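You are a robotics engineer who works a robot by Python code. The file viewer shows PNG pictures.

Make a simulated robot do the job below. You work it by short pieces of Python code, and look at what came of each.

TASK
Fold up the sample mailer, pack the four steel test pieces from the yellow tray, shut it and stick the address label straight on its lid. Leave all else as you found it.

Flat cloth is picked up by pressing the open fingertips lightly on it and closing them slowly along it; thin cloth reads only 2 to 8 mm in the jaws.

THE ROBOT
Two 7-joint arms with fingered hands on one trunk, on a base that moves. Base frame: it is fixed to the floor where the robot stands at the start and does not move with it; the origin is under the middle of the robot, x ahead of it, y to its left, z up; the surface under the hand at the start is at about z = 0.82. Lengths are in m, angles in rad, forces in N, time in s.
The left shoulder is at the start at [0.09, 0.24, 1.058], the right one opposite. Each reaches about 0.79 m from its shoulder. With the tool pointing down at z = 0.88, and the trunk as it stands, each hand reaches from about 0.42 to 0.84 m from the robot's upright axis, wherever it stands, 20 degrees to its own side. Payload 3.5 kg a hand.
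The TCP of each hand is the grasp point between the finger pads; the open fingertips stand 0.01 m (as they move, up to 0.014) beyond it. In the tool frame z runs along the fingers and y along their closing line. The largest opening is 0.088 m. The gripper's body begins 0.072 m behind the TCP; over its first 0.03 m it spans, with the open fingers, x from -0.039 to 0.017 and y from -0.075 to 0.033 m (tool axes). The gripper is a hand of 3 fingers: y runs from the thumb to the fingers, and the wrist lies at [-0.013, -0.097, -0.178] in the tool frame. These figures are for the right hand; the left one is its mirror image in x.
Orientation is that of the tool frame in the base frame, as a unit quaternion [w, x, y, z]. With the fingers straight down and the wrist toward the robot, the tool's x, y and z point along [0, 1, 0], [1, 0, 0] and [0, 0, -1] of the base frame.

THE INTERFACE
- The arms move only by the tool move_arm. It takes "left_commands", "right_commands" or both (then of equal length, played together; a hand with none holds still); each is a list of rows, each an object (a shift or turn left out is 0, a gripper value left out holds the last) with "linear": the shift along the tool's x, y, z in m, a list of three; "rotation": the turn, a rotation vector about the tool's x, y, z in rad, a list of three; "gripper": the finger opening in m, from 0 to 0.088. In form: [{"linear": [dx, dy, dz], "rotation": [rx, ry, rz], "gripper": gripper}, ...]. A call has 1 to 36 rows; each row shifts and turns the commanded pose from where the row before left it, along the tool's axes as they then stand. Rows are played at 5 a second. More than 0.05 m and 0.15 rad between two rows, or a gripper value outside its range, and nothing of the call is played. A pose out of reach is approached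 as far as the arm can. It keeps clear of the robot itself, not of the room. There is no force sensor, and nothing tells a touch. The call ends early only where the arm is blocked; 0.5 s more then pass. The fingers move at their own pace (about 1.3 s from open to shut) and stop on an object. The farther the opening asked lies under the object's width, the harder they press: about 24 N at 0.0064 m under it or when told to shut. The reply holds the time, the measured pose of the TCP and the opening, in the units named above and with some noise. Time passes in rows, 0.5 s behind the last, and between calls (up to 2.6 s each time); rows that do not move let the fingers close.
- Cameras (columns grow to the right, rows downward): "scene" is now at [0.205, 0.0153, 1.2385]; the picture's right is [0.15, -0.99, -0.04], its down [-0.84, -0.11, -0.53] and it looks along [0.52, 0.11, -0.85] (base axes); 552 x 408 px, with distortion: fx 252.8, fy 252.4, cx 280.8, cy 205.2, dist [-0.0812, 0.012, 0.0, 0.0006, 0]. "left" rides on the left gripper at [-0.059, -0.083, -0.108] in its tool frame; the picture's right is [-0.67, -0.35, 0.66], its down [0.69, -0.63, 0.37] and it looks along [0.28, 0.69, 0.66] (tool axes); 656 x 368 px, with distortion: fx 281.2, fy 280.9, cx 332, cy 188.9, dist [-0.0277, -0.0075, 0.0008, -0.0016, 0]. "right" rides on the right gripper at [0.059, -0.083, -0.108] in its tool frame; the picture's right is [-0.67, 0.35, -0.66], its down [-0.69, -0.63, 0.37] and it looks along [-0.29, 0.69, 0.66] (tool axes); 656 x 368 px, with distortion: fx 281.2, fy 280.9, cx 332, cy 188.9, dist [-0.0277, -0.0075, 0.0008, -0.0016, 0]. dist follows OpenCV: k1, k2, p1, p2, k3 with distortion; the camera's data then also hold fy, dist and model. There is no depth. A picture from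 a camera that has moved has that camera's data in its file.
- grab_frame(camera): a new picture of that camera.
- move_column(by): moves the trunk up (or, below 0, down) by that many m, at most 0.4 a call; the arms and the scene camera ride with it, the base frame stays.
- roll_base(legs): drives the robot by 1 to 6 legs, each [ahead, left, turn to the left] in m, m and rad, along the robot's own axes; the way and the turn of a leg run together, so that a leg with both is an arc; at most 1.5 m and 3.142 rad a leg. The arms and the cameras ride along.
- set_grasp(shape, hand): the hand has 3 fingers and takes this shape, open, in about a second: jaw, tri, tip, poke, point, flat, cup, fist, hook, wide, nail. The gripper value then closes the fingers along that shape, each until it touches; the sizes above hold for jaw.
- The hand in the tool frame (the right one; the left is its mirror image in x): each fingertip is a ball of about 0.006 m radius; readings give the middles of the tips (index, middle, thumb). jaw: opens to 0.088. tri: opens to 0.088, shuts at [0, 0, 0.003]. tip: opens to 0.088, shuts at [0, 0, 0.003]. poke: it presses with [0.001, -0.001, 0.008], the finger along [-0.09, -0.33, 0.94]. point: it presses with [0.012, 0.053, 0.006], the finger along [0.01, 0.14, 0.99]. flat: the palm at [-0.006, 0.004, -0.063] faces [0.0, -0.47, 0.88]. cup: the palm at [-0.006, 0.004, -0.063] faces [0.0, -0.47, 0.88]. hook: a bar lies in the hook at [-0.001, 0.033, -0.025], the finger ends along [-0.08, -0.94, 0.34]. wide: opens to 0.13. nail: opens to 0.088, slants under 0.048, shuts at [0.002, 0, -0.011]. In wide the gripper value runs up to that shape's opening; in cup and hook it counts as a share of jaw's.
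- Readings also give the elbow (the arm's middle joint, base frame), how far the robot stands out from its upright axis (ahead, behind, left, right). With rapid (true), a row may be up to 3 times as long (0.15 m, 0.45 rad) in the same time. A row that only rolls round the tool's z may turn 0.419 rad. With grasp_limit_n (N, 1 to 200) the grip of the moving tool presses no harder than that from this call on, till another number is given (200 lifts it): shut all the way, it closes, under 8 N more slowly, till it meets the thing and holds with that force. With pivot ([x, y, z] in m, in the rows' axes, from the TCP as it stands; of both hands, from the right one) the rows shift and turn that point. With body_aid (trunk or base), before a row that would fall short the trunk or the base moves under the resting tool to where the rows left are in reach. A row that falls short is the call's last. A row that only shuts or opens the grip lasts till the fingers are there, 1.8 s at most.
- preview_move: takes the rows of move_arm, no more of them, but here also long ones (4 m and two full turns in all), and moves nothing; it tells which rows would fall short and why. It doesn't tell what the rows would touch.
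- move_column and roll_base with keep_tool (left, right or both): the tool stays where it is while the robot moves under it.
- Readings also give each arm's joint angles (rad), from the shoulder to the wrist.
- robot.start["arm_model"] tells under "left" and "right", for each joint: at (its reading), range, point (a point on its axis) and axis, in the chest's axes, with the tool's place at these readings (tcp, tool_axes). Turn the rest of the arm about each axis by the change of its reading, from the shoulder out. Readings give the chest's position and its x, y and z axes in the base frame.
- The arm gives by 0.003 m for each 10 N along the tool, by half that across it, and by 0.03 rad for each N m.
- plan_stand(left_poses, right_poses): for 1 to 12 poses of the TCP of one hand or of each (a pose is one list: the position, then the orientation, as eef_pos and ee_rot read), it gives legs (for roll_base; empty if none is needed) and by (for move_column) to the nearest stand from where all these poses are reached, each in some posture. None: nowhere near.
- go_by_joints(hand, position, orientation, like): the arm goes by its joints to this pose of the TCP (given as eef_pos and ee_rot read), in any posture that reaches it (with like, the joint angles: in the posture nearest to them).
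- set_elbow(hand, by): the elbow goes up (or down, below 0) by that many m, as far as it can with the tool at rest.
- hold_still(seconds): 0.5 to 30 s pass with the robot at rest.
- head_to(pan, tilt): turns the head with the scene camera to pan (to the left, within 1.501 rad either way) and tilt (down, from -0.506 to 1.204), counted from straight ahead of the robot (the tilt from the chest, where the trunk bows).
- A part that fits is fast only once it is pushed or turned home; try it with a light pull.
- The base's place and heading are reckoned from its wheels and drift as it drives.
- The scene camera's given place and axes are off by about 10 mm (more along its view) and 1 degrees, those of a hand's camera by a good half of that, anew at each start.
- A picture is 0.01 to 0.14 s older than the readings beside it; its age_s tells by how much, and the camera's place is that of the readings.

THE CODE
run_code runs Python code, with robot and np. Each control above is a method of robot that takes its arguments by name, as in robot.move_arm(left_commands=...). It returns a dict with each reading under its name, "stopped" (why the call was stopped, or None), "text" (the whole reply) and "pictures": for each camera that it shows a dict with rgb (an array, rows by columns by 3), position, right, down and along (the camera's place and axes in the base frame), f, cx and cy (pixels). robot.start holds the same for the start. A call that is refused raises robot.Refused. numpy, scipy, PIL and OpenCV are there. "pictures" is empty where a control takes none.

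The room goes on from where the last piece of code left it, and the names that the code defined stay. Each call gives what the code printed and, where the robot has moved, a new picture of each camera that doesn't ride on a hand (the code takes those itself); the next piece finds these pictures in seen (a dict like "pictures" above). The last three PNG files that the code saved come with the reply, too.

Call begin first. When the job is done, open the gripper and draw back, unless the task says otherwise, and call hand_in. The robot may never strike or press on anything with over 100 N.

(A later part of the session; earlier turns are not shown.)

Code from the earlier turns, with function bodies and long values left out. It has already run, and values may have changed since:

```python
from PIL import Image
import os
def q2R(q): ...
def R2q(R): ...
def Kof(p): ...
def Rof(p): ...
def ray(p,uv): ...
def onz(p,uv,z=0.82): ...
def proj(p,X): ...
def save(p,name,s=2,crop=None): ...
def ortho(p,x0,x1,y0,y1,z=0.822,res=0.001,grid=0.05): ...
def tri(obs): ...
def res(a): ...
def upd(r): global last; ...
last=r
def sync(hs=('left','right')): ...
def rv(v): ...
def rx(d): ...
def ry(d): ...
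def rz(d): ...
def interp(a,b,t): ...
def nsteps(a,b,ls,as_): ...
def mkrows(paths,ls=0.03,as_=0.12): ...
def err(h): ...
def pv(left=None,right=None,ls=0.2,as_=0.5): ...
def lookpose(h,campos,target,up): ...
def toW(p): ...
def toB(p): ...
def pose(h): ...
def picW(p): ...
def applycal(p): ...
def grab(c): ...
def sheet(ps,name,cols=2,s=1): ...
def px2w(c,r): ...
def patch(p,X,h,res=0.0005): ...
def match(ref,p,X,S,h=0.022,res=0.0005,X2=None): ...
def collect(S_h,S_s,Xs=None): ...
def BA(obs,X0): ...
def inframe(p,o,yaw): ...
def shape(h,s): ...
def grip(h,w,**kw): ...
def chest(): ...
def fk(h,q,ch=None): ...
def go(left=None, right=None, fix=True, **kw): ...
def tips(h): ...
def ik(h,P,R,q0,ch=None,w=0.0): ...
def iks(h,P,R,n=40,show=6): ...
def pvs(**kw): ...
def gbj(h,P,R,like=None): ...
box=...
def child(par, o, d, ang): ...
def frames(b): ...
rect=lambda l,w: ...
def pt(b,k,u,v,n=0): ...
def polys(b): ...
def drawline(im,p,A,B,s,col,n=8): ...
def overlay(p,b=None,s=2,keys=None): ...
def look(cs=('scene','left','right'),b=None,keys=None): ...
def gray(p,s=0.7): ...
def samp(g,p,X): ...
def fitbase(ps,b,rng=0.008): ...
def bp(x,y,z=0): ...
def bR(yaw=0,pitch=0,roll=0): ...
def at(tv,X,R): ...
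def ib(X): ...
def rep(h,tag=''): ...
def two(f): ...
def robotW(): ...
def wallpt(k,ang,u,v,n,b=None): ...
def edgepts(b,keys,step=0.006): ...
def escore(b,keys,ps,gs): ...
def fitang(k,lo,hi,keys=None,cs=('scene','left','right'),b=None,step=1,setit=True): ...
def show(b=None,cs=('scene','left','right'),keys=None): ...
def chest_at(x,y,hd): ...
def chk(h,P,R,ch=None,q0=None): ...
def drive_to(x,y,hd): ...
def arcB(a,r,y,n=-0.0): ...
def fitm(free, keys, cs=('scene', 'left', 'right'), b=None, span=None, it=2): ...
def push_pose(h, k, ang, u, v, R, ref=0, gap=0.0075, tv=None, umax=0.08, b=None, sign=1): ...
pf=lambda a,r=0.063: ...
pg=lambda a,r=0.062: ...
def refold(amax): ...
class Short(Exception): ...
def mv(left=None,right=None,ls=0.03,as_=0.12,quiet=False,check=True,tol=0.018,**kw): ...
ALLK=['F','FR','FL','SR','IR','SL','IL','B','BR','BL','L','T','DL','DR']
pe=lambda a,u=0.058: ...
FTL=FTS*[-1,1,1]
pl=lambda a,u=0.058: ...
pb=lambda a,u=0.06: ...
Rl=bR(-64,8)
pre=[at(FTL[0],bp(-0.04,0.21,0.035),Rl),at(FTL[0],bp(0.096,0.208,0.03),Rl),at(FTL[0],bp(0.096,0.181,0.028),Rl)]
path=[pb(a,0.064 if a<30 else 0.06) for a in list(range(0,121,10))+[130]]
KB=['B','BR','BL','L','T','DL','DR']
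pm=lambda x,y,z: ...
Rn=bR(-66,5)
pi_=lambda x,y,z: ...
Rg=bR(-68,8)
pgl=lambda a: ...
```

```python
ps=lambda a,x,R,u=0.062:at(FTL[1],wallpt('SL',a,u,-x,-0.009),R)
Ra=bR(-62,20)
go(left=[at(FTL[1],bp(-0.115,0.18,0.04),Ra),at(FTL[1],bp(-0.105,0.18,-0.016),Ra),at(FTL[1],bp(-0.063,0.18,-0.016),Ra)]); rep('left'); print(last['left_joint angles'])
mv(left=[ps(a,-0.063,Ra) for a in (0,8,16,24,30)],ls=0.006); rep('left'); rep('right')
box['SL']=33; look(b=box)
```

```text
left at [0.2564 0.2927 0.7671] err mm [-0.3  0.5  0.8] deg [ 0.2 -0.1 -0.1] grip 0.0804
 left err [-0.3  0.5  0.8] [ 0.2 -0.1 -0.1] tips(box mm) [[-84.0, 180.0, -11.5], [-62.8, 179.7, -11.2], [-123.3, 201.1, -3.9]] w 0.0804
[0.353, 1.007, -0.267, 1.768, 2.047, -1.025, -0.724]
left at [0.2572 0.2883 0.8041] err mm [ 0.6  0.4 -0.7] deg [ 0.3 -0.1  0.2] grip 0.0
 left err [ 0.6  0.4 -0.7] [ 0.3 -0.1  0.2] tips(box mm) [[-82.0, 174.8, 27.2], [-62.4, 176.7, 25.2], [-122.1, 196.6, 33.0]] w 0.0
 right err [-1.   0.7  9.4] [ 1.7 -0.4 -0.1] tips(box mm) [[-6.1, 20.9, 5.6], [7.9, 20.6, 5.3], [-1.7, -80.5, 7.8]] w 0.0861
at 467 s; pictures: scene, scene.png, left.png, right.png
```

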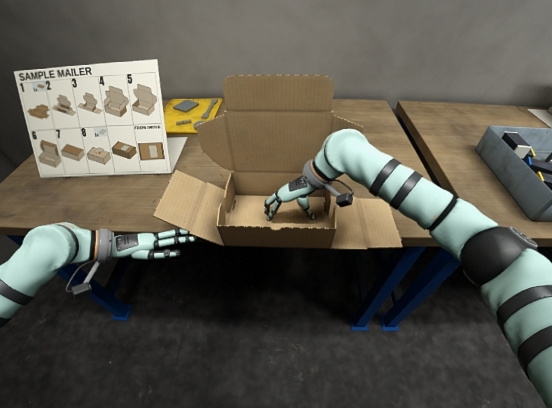

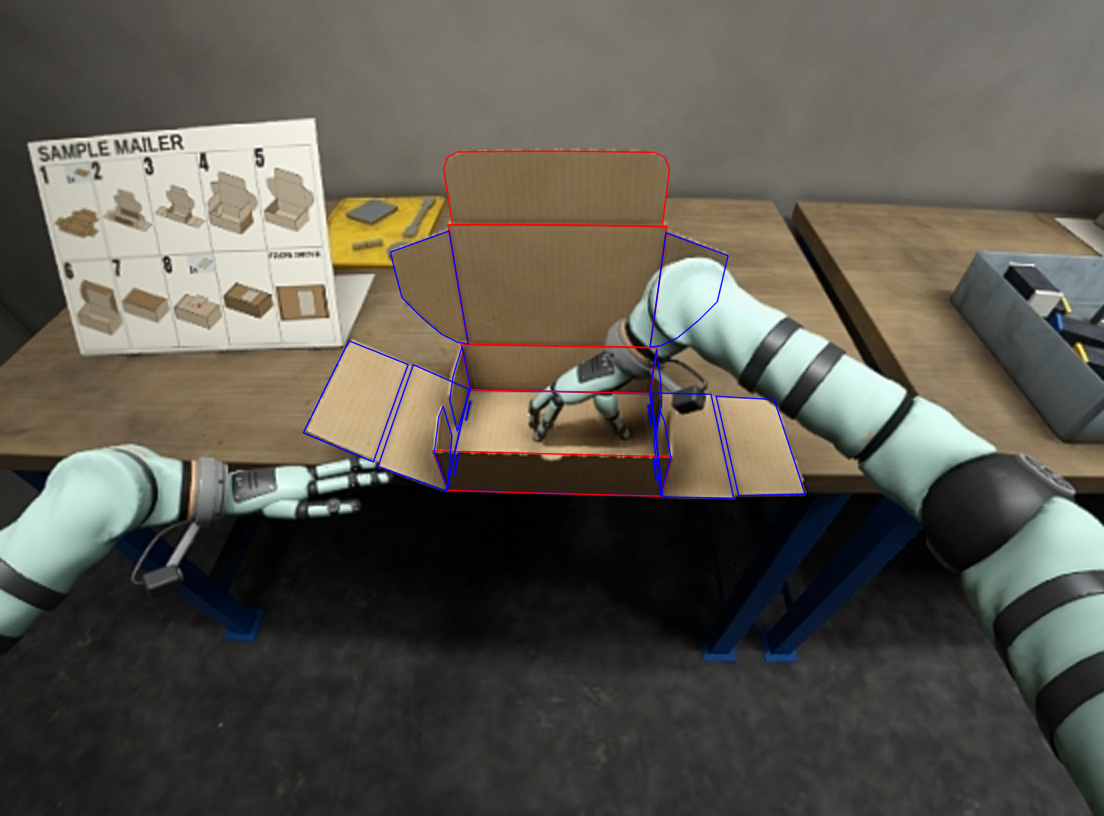

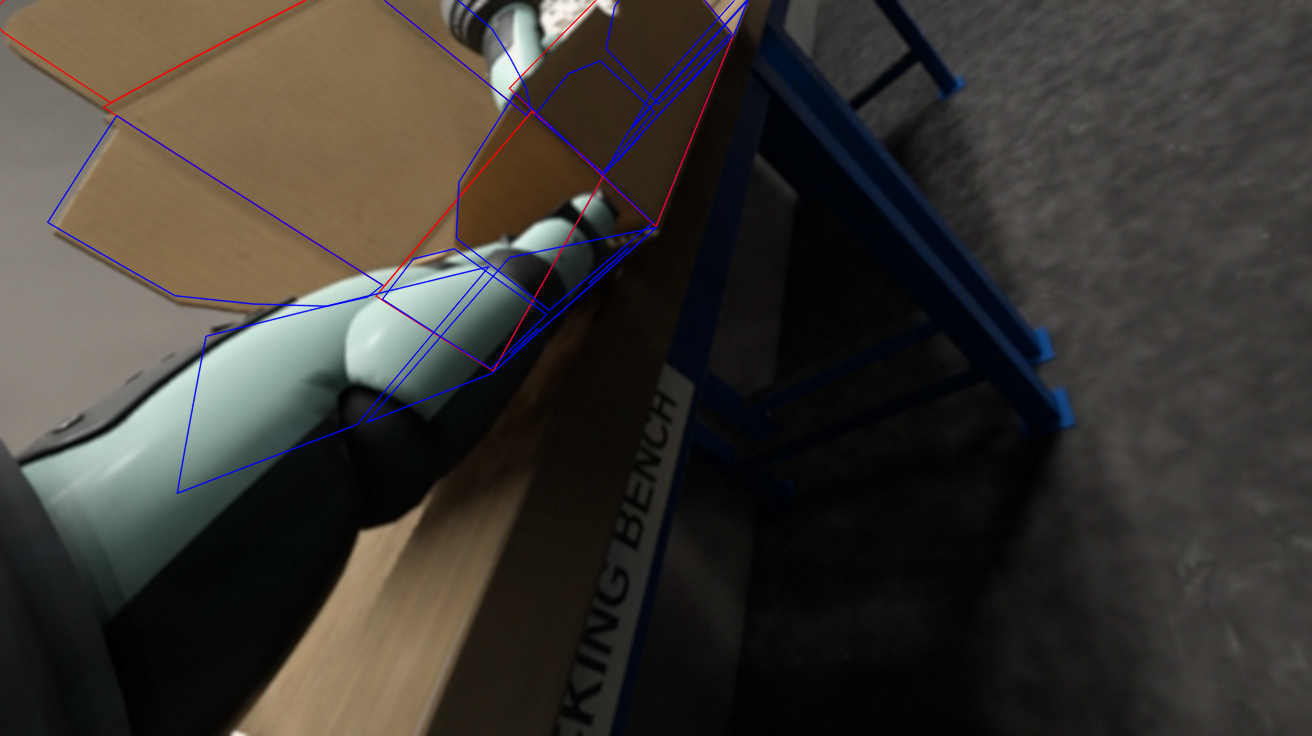

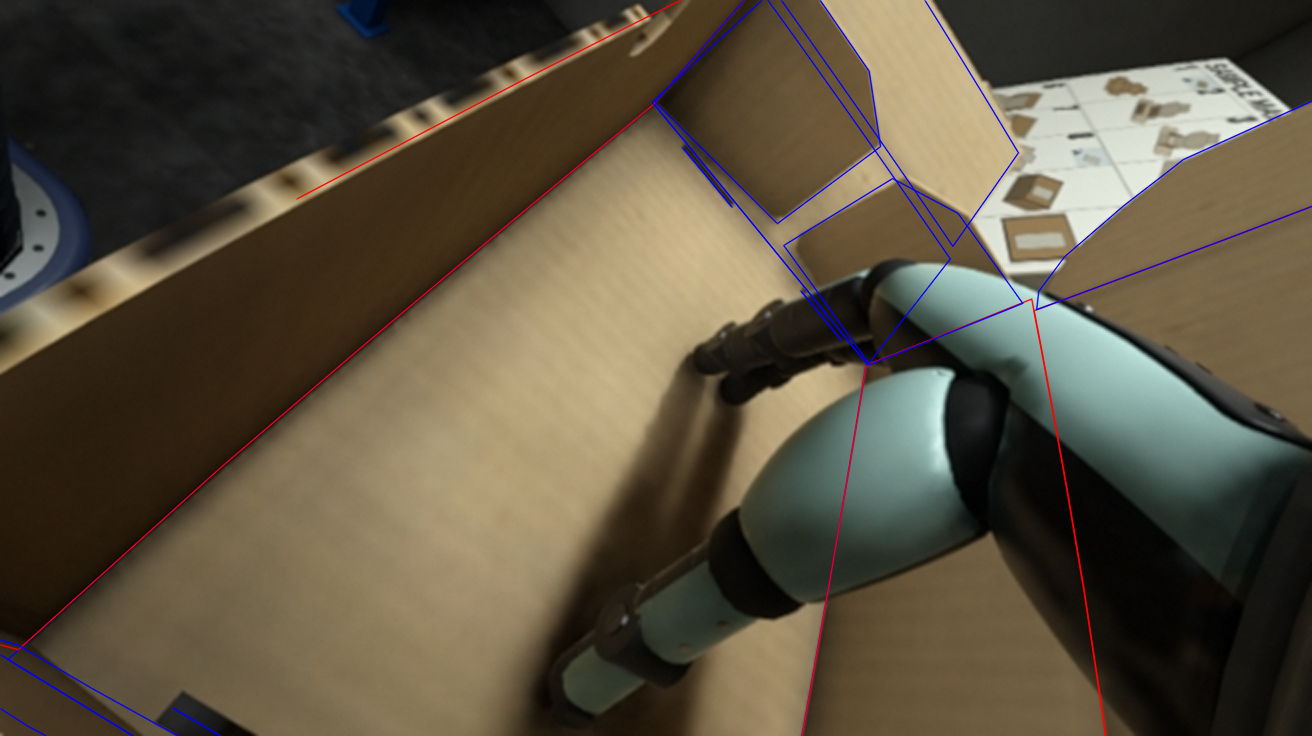

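```python
path=[ps(a,x,bR(-yw,pt_)) for a,x,yw,pt_ in ((38,-0.058,63,18),(46,-0.048,65,15),(54,-0.036,68,12),(62,-0.024,70,10),(70,-0.014,72,8),(78,-0.01,72,8),(85,-0.01,72,8),(90,-0.01,72,8))]
mv(left=path,ls=0.006); rep('left'); rep('right')
look(); fitang('SL',75,100,['SL','IL']); fitm(['x','y','yaw','F','B','FL','BL'],ALLK); show(box)
```

```text
left at [0.3171 0.251  0.8627] err mm [-0.7  1.2  2.1] deg [-0.4 -0.3  0.4] grip 0.0807
 left err [-0.7  1.2  2.1] [-0.4 -0.3  0.4] tips(box mm) [[-30.9, 129.6, 70.6], [-8.8, 127.4, 69.9], [-65.0, 155.5, 84.4]] w 0.0807
 right err [-1.8  2.7  9.9] [ 1.6 -0.4 -0.1] tips(box mm) [[-6.9, 22.8, 6.0], [6.6, 21.6, 6.5], [-2.6, -78.6, 8.4]] w 0.086
SL [(91.0, 785), (97.0, 621), (82.0, 571)] median 587
{'x': 0.3543, 'y': 0.0432, 'yaw': -1.8973, 'F': 85.4, 'B': 89.0, 'FL': 92.0, 'BL': 92.2} 4390
at 472 s; pictures: scene, scene.png, left.png, right.png
```

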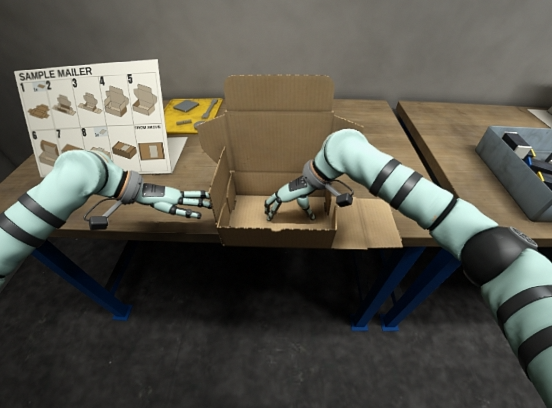

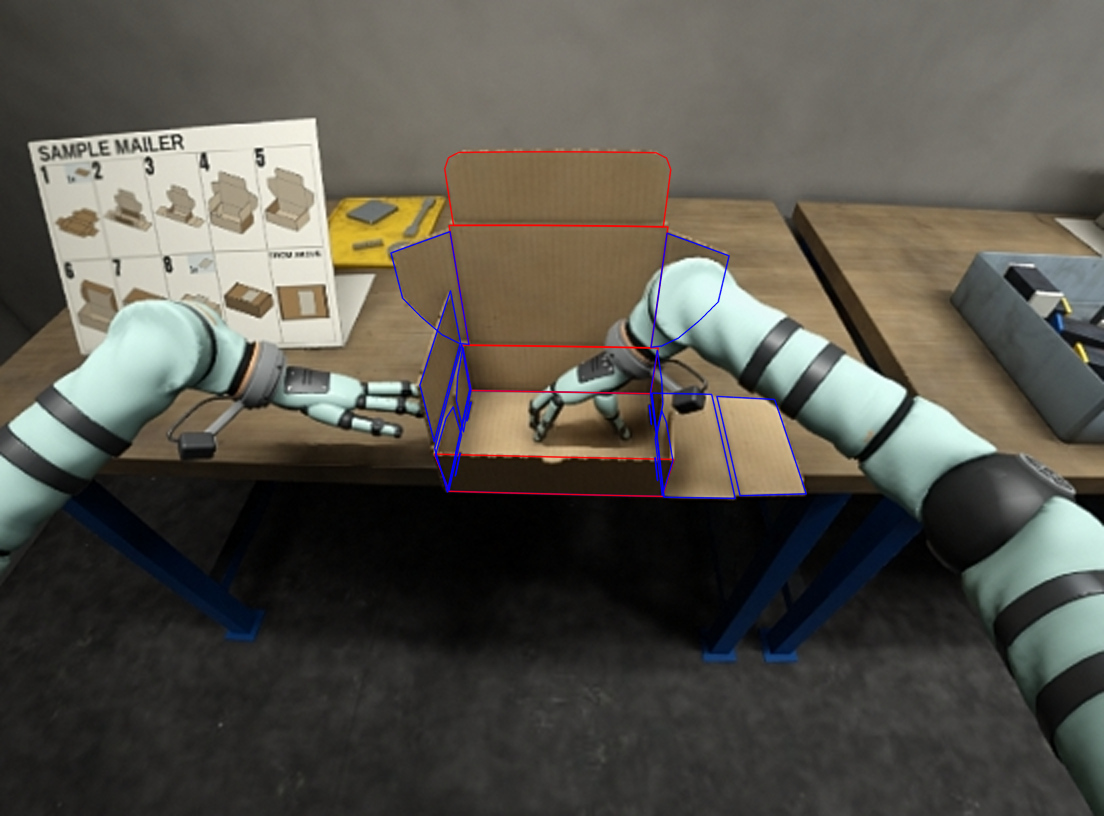

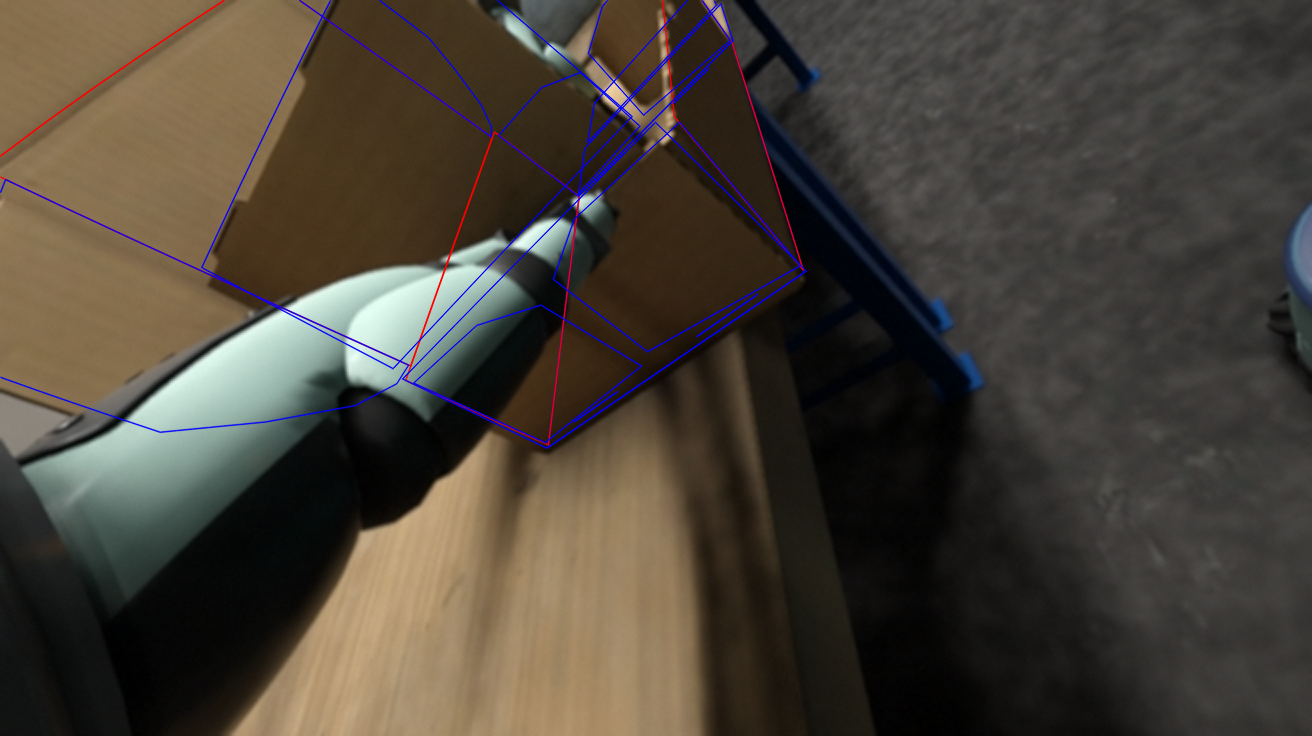

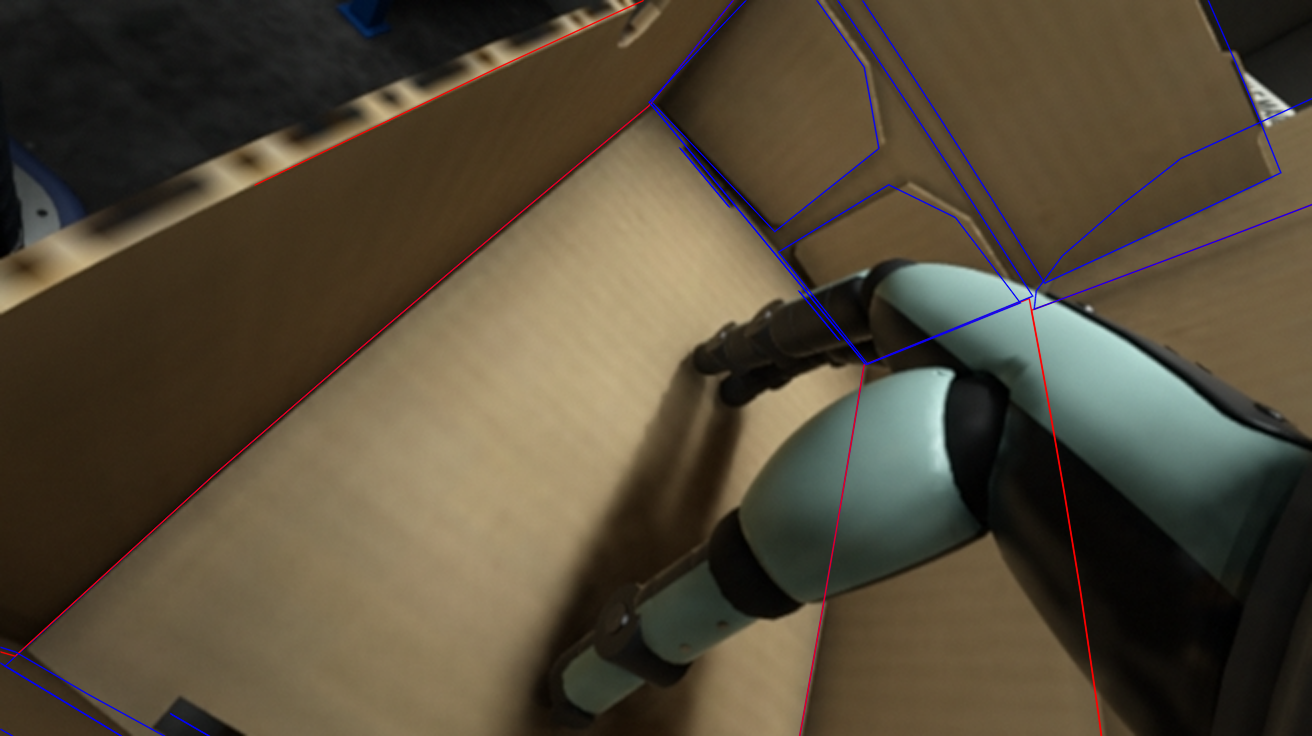

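```python
Rq=bR(-72,8)
mv(left=[ps(a,-0.01,Rq) for a in (80,70,60,50,42)]+[at(FTL[1],bp(-0.01,0.26,0.07),Rq)],ls=0.012,quiet=True)
go(left=(bp(-0.01,0.29,0.11),bR(-90,30)))
shape('left','jaw')
mv(right=(bp(0.0,-0.03,0.02),None),ls=0.006,quiet=True); grip('right',0.06); print(last['right_fingertips'])
go(right=(bp(-0.0,-0.055,0.02),bR(90,-2)))
mv(right=(bp(0.0,-0.055,0.001),None),ls=0.005); rep('right')
JT={}
for w in (0.088,0.07,0.05,0.03,0.015,0.0):
    grip('left',w,quiet=True); JT[w]=np.array(last['left_fingertips']); print(w,last['left_gripper_width'],last['left_fingertips'])
grip('left',0.07)
look(); fitang('SL',35,80,['SL','IL']); fitm(['x','y','yaw','F','B','FL','BL','SL','IL'],ALLK); show(box)
```

```text
left at [0.3526 0.3337 0.9325] err mm [-1.4  0.4 -2. ] deg [0.2 0.  0.3] grip 0.0807
right at [0.3526 0.0134 0.8445] err mm [-0.7  0.2  0. ] deg [-0.2  0.1 -0.1] grip 0.0599
[[0.0047, 0.0358, 0.0033], [-0.0081, 0.0366, 0.0032], [0.0003, -0.0371, 0.0021]]
right at [ 0.3502 -0.0108  0.8429] err mm [-2.3  0.9 -1.6] deg [-0.2  0.   0.2] grip 0.0602
right at [ 0.3525 -0.0109  0.8317] err mm [-0.   0.9  6.2] deg [ 1.2 -0.3  0.1] grip 0.0573
 right err [-0.   0.9  6.2] [ 1.2 -0.3  0.1] tips(box mm) [[-4.8, -19.3, 3.4], [8.8, -19.4, 4.9], [-0.3, -91.3, 5.6]] w 0.0573
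0.088 0.082 [[-0.0046, 0.0485, 0.0022], [0.009, 0.0496, 0.0023], [0.0003, -0.0509, 0.0008]]
0.07 0.0722 [[-0.0048, 0.0412, 0.0042], [0.0093, 0.0427, 0.0038], [-0.0004, -0.0366, 0.0029]]
0.05 0.0491 [[-0.0053, 0.0297, 0.0027], [0.0097, 0.0309, 0.0033], [0.0, -0.0307, 0.0025]]
0.03 0.0291 [[-0.0046, 0.0199, 0.0032], [0.0087, 0.0201, 0.0027], [0.0, -0.0206, 0.0022]]
0.015 0.0121 [[-0.005, 0.0131, 0.0041], [0.0088, 0.0134, 0.0041], [0.0004, -0.0142, 0.0029]]
0.0 0.0 [[-0.0037, 0.0004, 0.0028], [0.0102, 0.0005, 0.0022], [0.0023, -0.0044, 0.0017]]
left at [0.3533 0.3322 0.9337] err mm [-0.6 -1.2 -0.8] deg [0.3 0.1 0.1] grip 0.0682
SL [(55.0, 828), (80.0, 574), (73.0, 553)] median 514
{'x': 0.355, 'y': 0.0425, 'yaw': -1.8973, 'F': 85.4, 'B': 88.3, 'FL': 85.0, 'BL': 88.7, 'SL': 54.3, 'IL': 0.0} 4769
at 493 s; pictures: scene, scene.png, left.png, right.png
```

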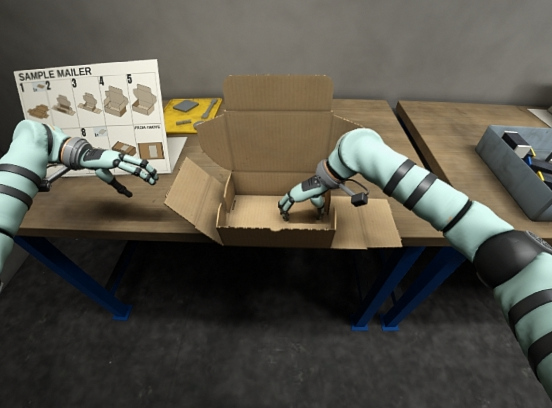

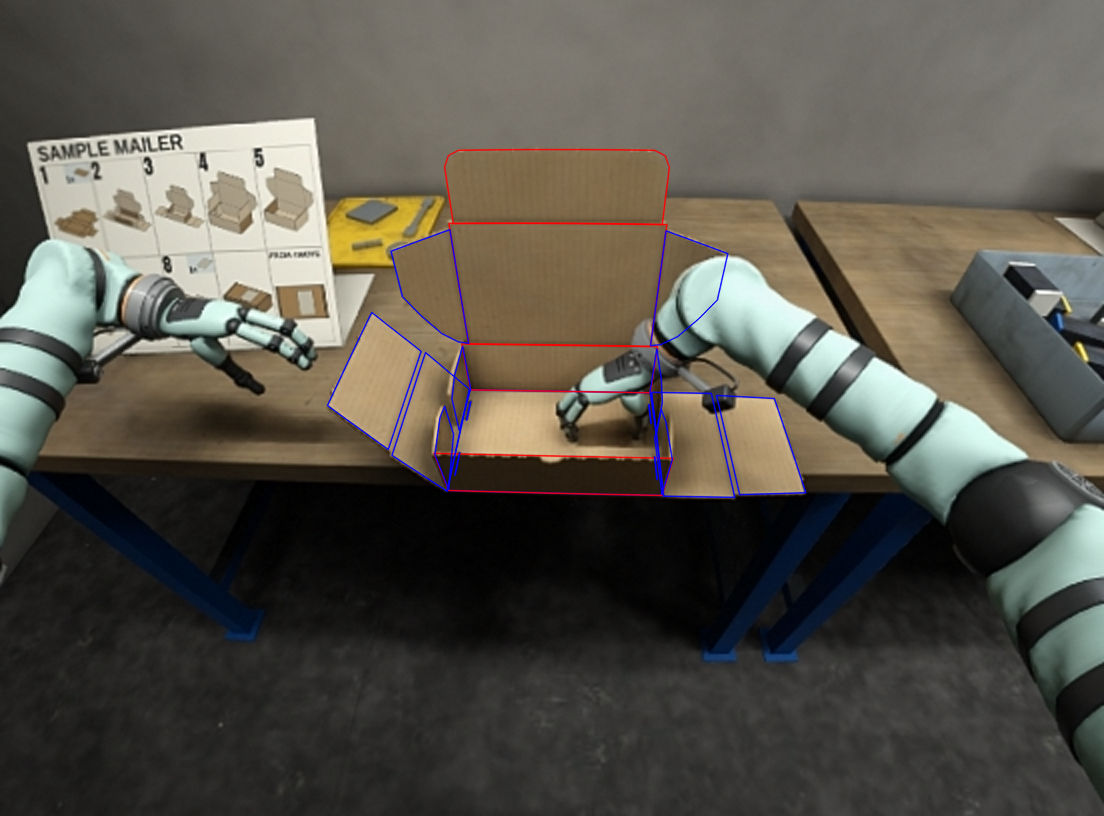

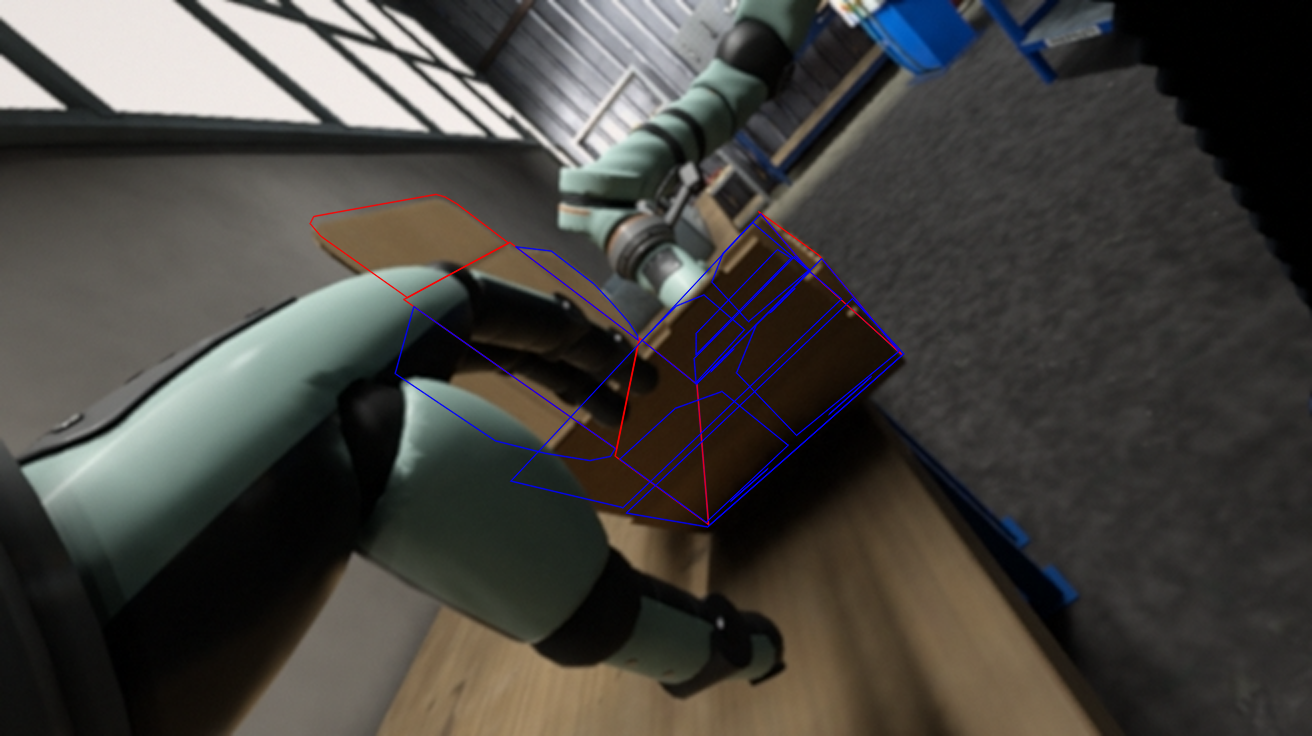

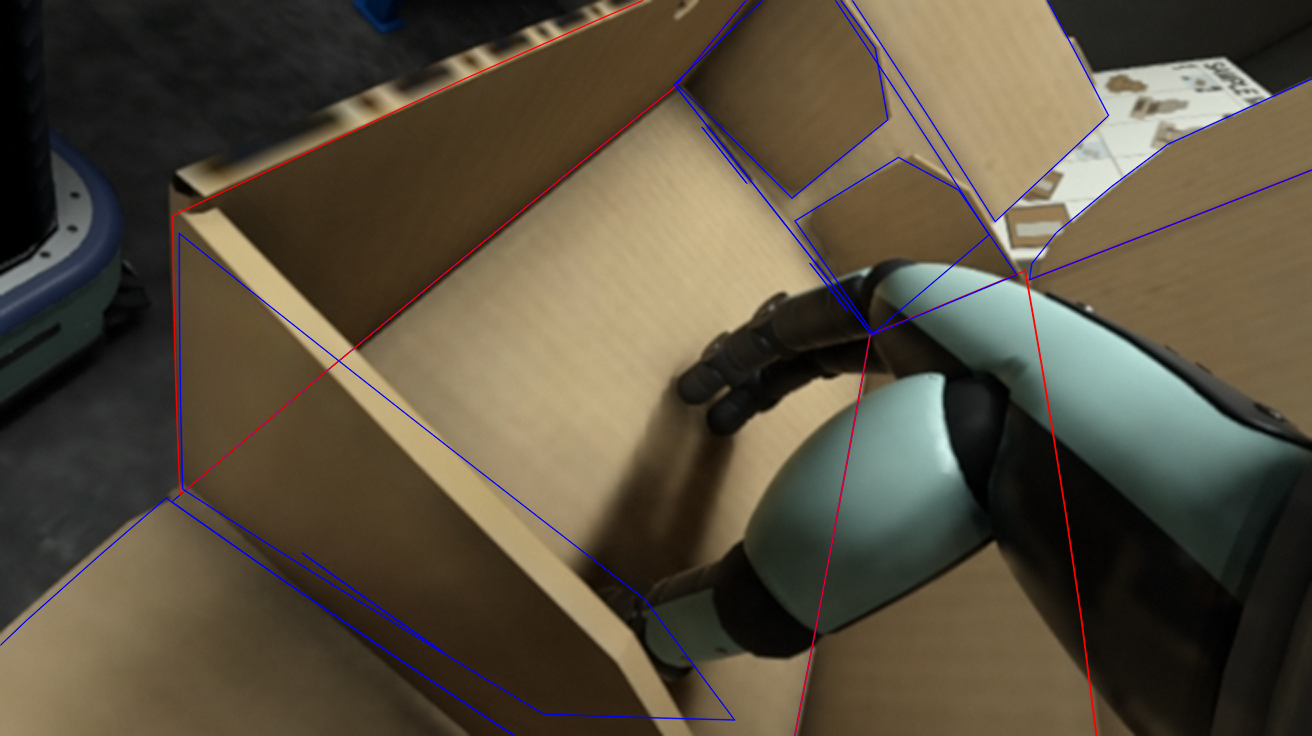

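```python
def rollpose(side,th,psi,r=0.047,x=0.0,hT=None,pitch=None,w=0.07,gapT=0.009,gapF=0.0085):
    s=1 if side=='L' else -1; b=dict(box,**{'S'+side:th,'I'+side:psi})
    Fg=ib(pt(b,'I'+side,r,-s*x,-gapF))
    if hT is None:
        p=np.radians(pitch); T=Fg+(w+0.012)*np.array([0,s*np.cos(p),-np.sin(p)])
    else:
        T=ib(pt(b,'S'+side,hT,-s*x,-gapT)); d=Fg-T; pitch=np.degrees(np.arctan2(d[2],-s*d[1])); w=np.linalg.norm(d)-0.012
    R=bR(-90*s,pitch); M=(Fg+T)/2
    return (bp(*M)-R@np.array([0,0,0.003]),R,float(np.clip(w,0,0.088)))
def thin(path,w0):
    out=[]
    for P,R,w in path:
        if abs(w-w0)>=0.0035: w0=w; out.append((P,R,w))
        else: out.append((P,R,None))
    return out
def sh(w):
    P,R,g=w; return np.round(ib(P)*1000).tolist(),round(np.degrees(np.arcsin(R[2,1]))),g and round(g,4)
pA=[rollpose('L',th,0,pitch=42) for th in (48,55,62,69,76,83,88)]+[rollpose('L',90,p,pitch=42) for p in (5,15,25,35,45)]
for w in pA: print(sh(w))
go(left=pA[0][:2])
mv(left=[w[:2] for w in pA[1:]],ls=0.007); rep('left'); rep('right')
look(); box['IL']=45; fitang('SL',75,100,['SL','IL']); fitang('IL',20,70); show(box)
```

```text
([-0.0, 243.0, 65.0], 42, 0.07)
([0.0, 232.0, 76.0], 42, 0.07)
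([0.0, 219.0, 85.0], 42, 0.07)
([-0.0, 204.0, 92.0], 42, 0.07)
([-0.0, 190.0, 98.0], 42, 0.07)
([-0.0, 174.0, 102.0], 42, 0.07)
([0.0, 163.0, 104.0], 42, 0.07)
([0.0, 154.0, 105.0], 42, 0.07)
([0.0, 145.0, 105.0], 42, 0.07)
([0.0, 137.0, 103.0], 42, 0.07)
([0.0, 128.0, 100.0], 42, 0.07)
([0.0, 120.0, 96.0], 42, 0.07)
left at [0.3625 0.2859 0.8891] err mm [-0.6  0.2 -0.4] deg [-0.1  0.4 -0.2] grip 0.0687
left at [0.3587 0.1621 0.9204] err mm [-0.3 -0.8  0. ] deg [-0.3  0.3  0.1] grip 0.0685
 left err [-0.3 -0.8  0. ] [-0.3  0.3  0.1] tips(box mm) [[-5.4, 86.6, 121.1], [10.3, 87.7, 121.0], [-0.9, 148.7, 66.7]] w 0.0685
 right err [-0.3 -1.   8.1] [ 1.5 -0.7 -0. ] tips(box mm) [[-5.8, -19.3, 5.2], [8.0, -19.1, 4.6], [-1.3, -92.5, 7.3]] w 0.0583
SL [(89.0, 969), (80.0, 606), (76.0, 581)] median 570
IL [(45.0, 563), (22.0, 338)] median 265
at 501 s; pictures: scene, scene.png, left.png, right.png
```

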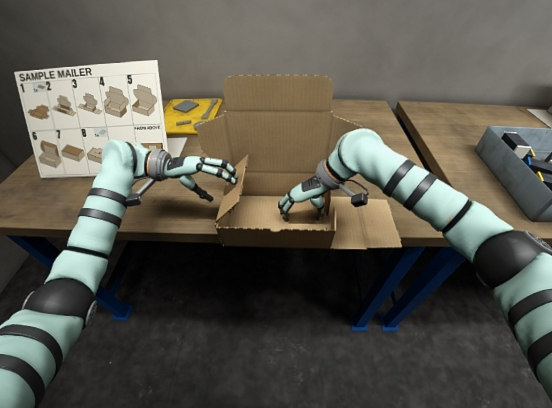

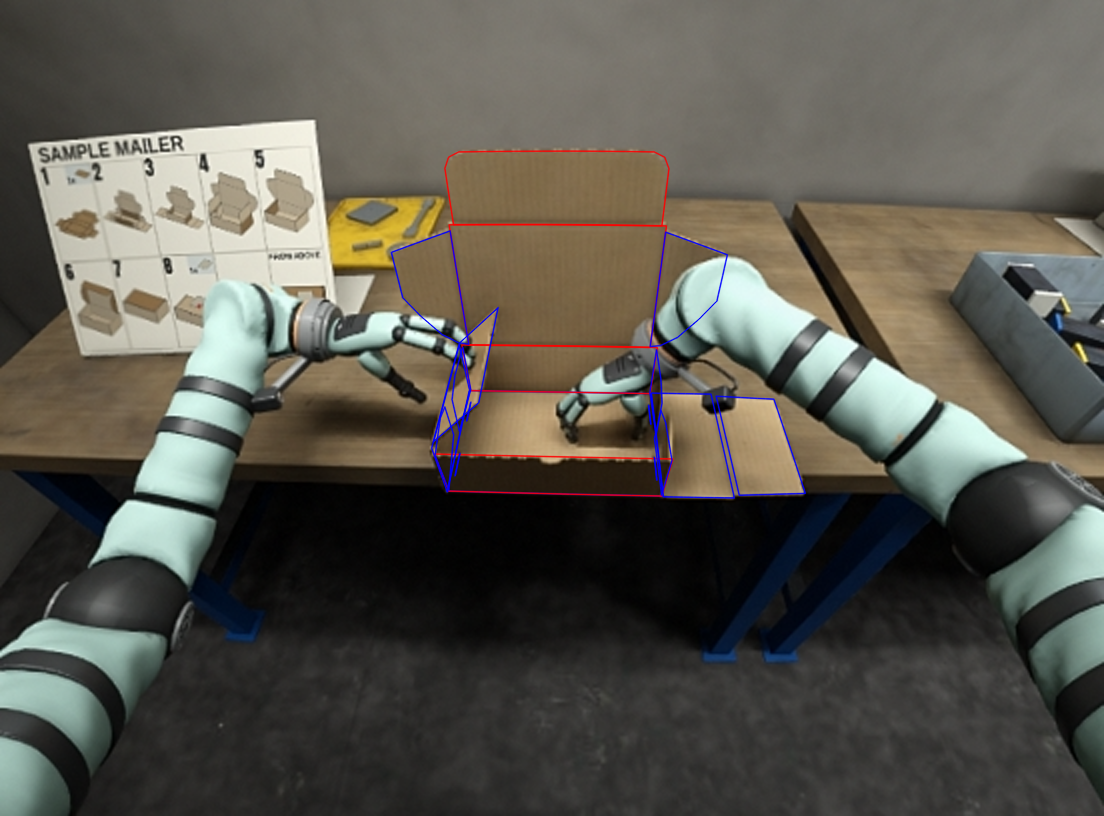

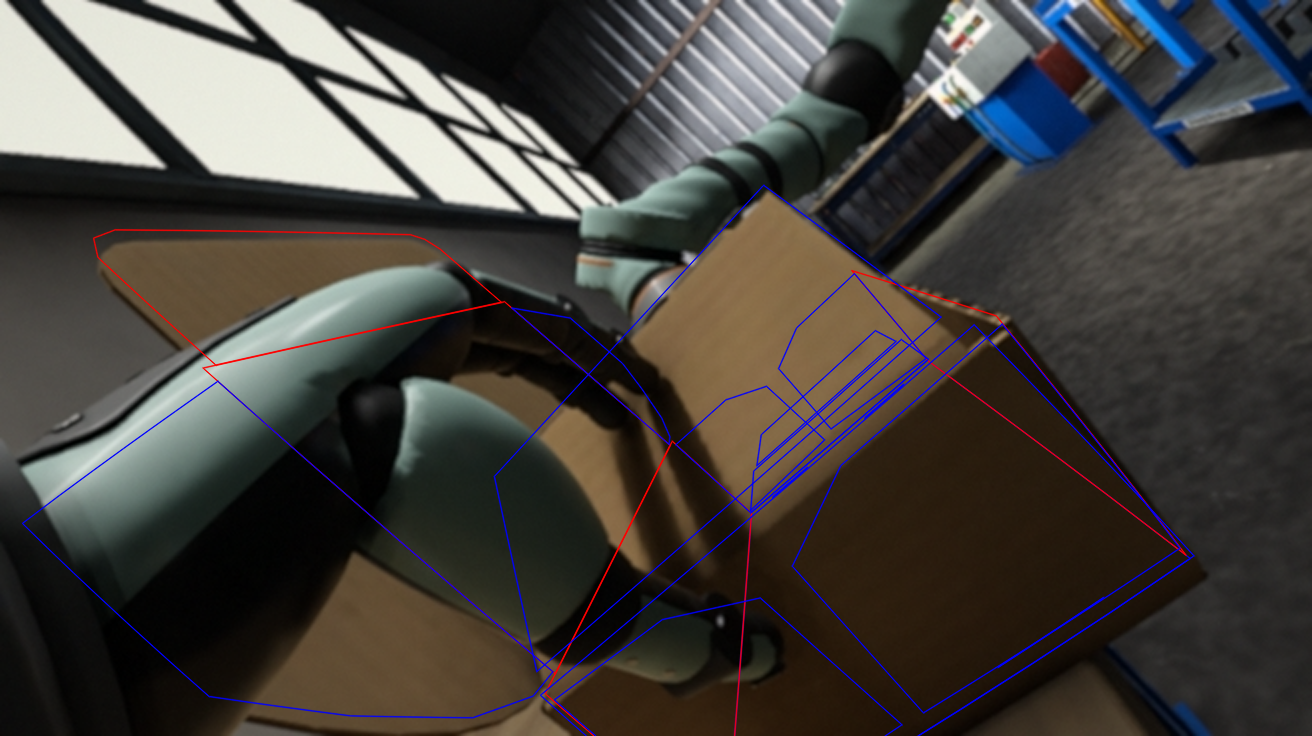

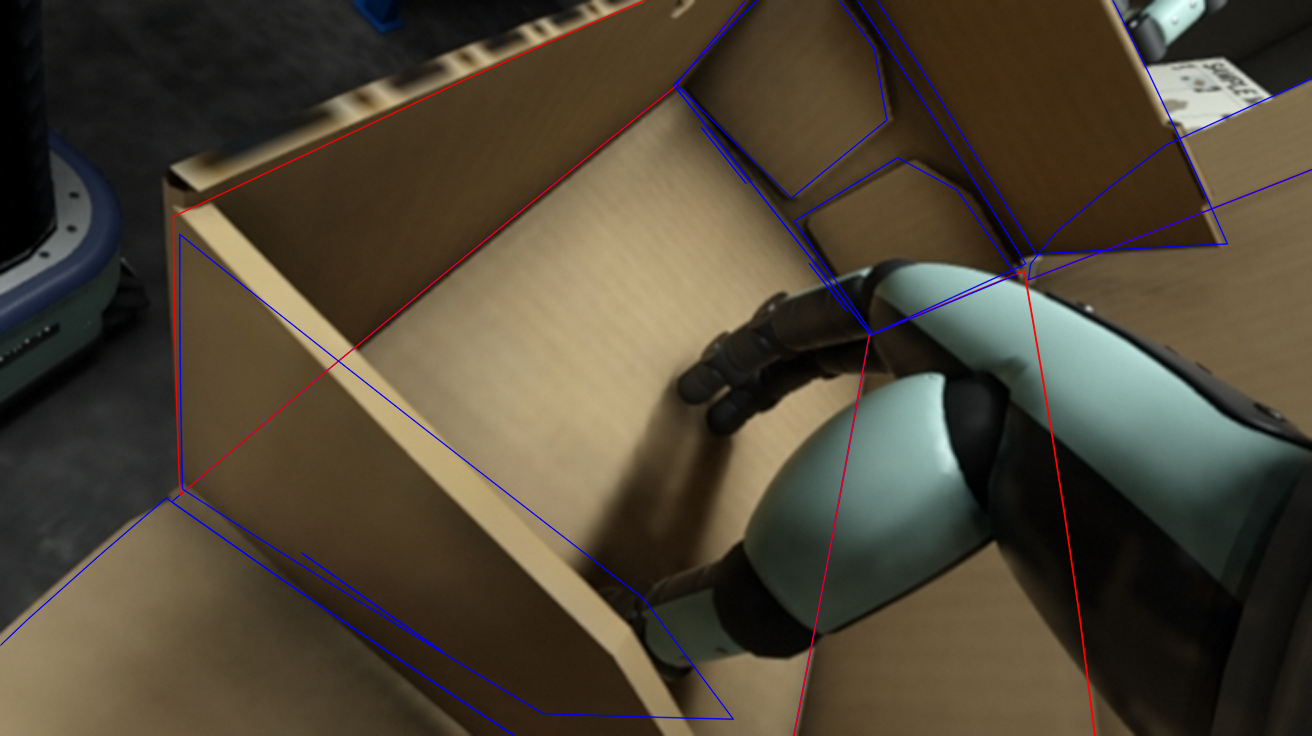

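```python
import inspect
look(b=box); rep('left'); rep('right')
```

```text
left err [-0.3 -0.8  0. ] [-0.3  0.3  0.1] tips(box mm) [[-5.4, 86.6, 121.1], [10.3, 87.7, 121.0], [-0.9, 148.7, 66.7]] w 0.0685
 right err [-0.3 -1.   8.1] [ 1.5 -0.7 -0. ] tips(box mm) [[-5.8, -19.3, 5.2], [8.0, -19.1, 4.6], [-1.3, -92.5, 7.3]] w 0.0583
at 501 s; pictures: scene.png, left.png, right.png
```

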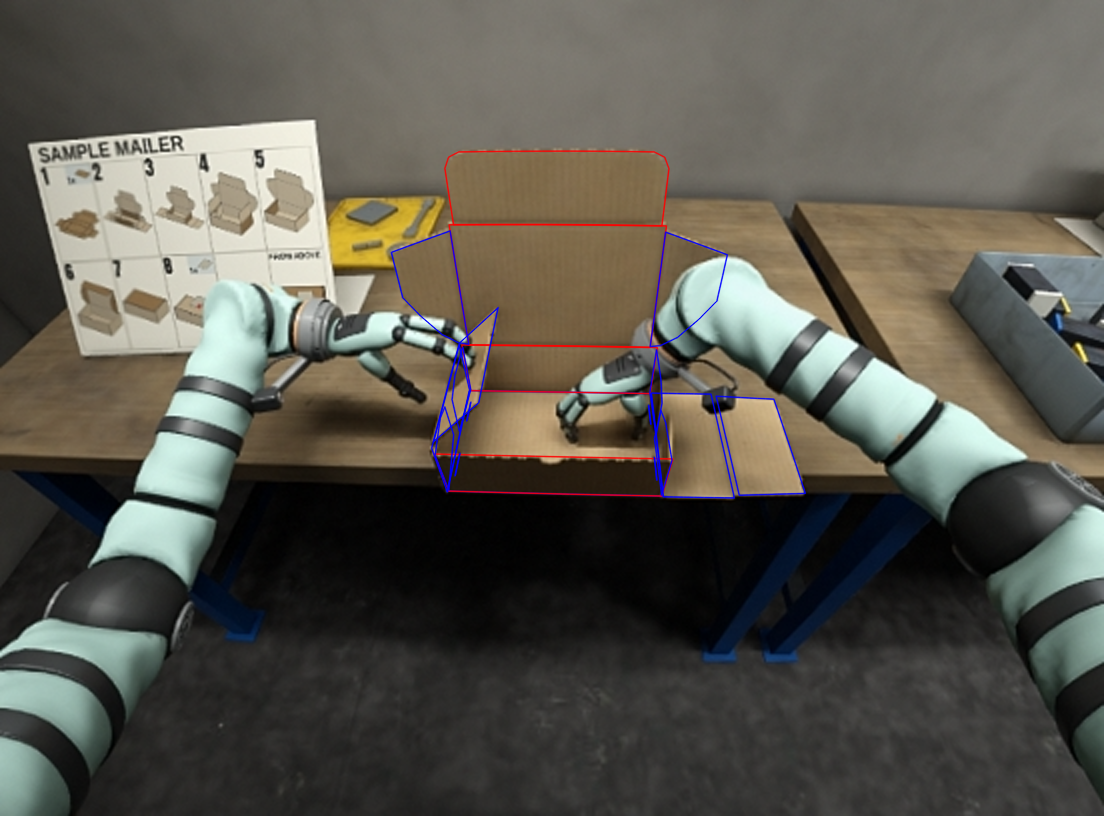

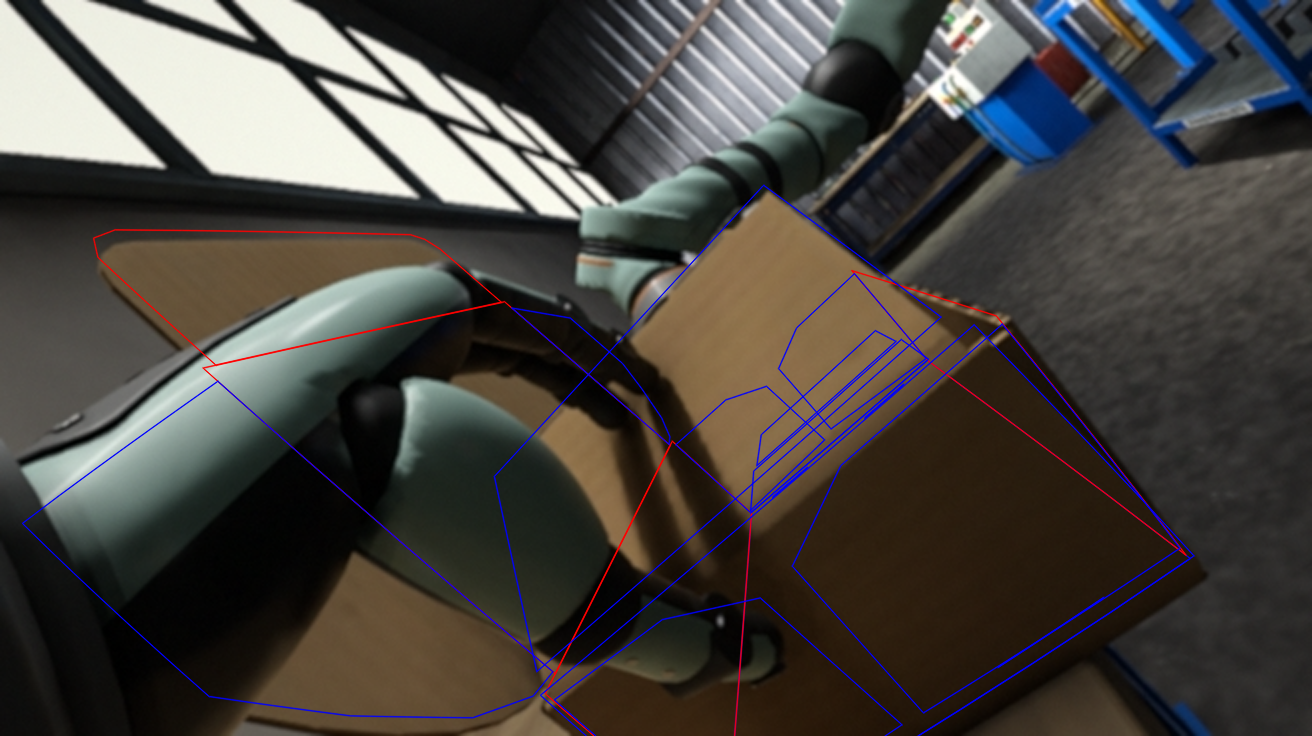

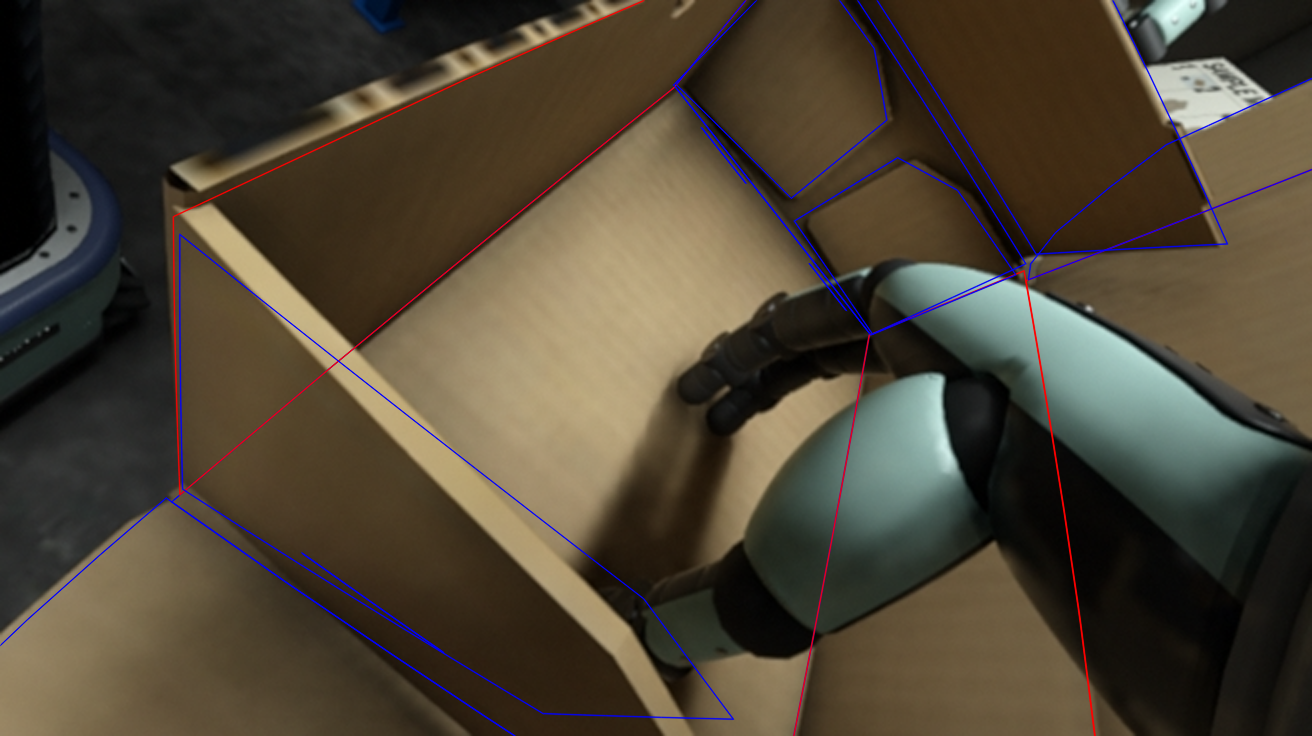

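```python
path=[rollpose('L',90,55,pitch=42),rollpose('L',90,65,pitch=42),rollpose('L',90,75,hT=0.052),rollpose('L',90,82.5,hT=0.051),rollpose('L',90,90,hT=0.05)]
for P,R,w in path:
    Rb=rz(box['yaw']).T@R
    print(np.round(ib(P)*1000,1), 'pitch',round(np.degrees(np.arcsin(-Rb[1,2])),1), round(w,4))
mv(left=thin(path,0.07),ls=0.012,as_=0.08)
box['IL']=90; look(b=box); rep('left'); rep('right')
```

```text
[  0.  113.6  90.3] pitch 42.0 0.07
[  0.  107.7  83.7] pitch 42.0 0.07
[ -0.  100.6  78.6] pitch 41.9 0.0631
[ 0.  99.1 75.2] pitch 37.6 0.0618
[ 0.  98.  71.7] pitch 33.4 0.0602
left at [0.3588 0.1402 0.8966] err mm [ 0.5 -0.3  0.4] deg [-0.2 -0.1 -0.3] grip 0.0566
 left err [ 0.5 -0.3  0.4] [-0.2 -0.1 -0.3] tips(box mm) [[-3.5, 68.7, 85.8], [10.4, 65.4, 88.7], [0.9, 123.5, 52.3]] w 0.0566
 right err [-0.1 -0.8  7.4] [ 1.3 -0.4 -0. ] tips(box mm) [[-5.5, -18.6, 5.2], [7.6, -19.1, 4.9], [-1.2, -92.3, 6.8]] w 0.0594
at 502 s; pictures: scene, scene.png, left.png, right.png
```

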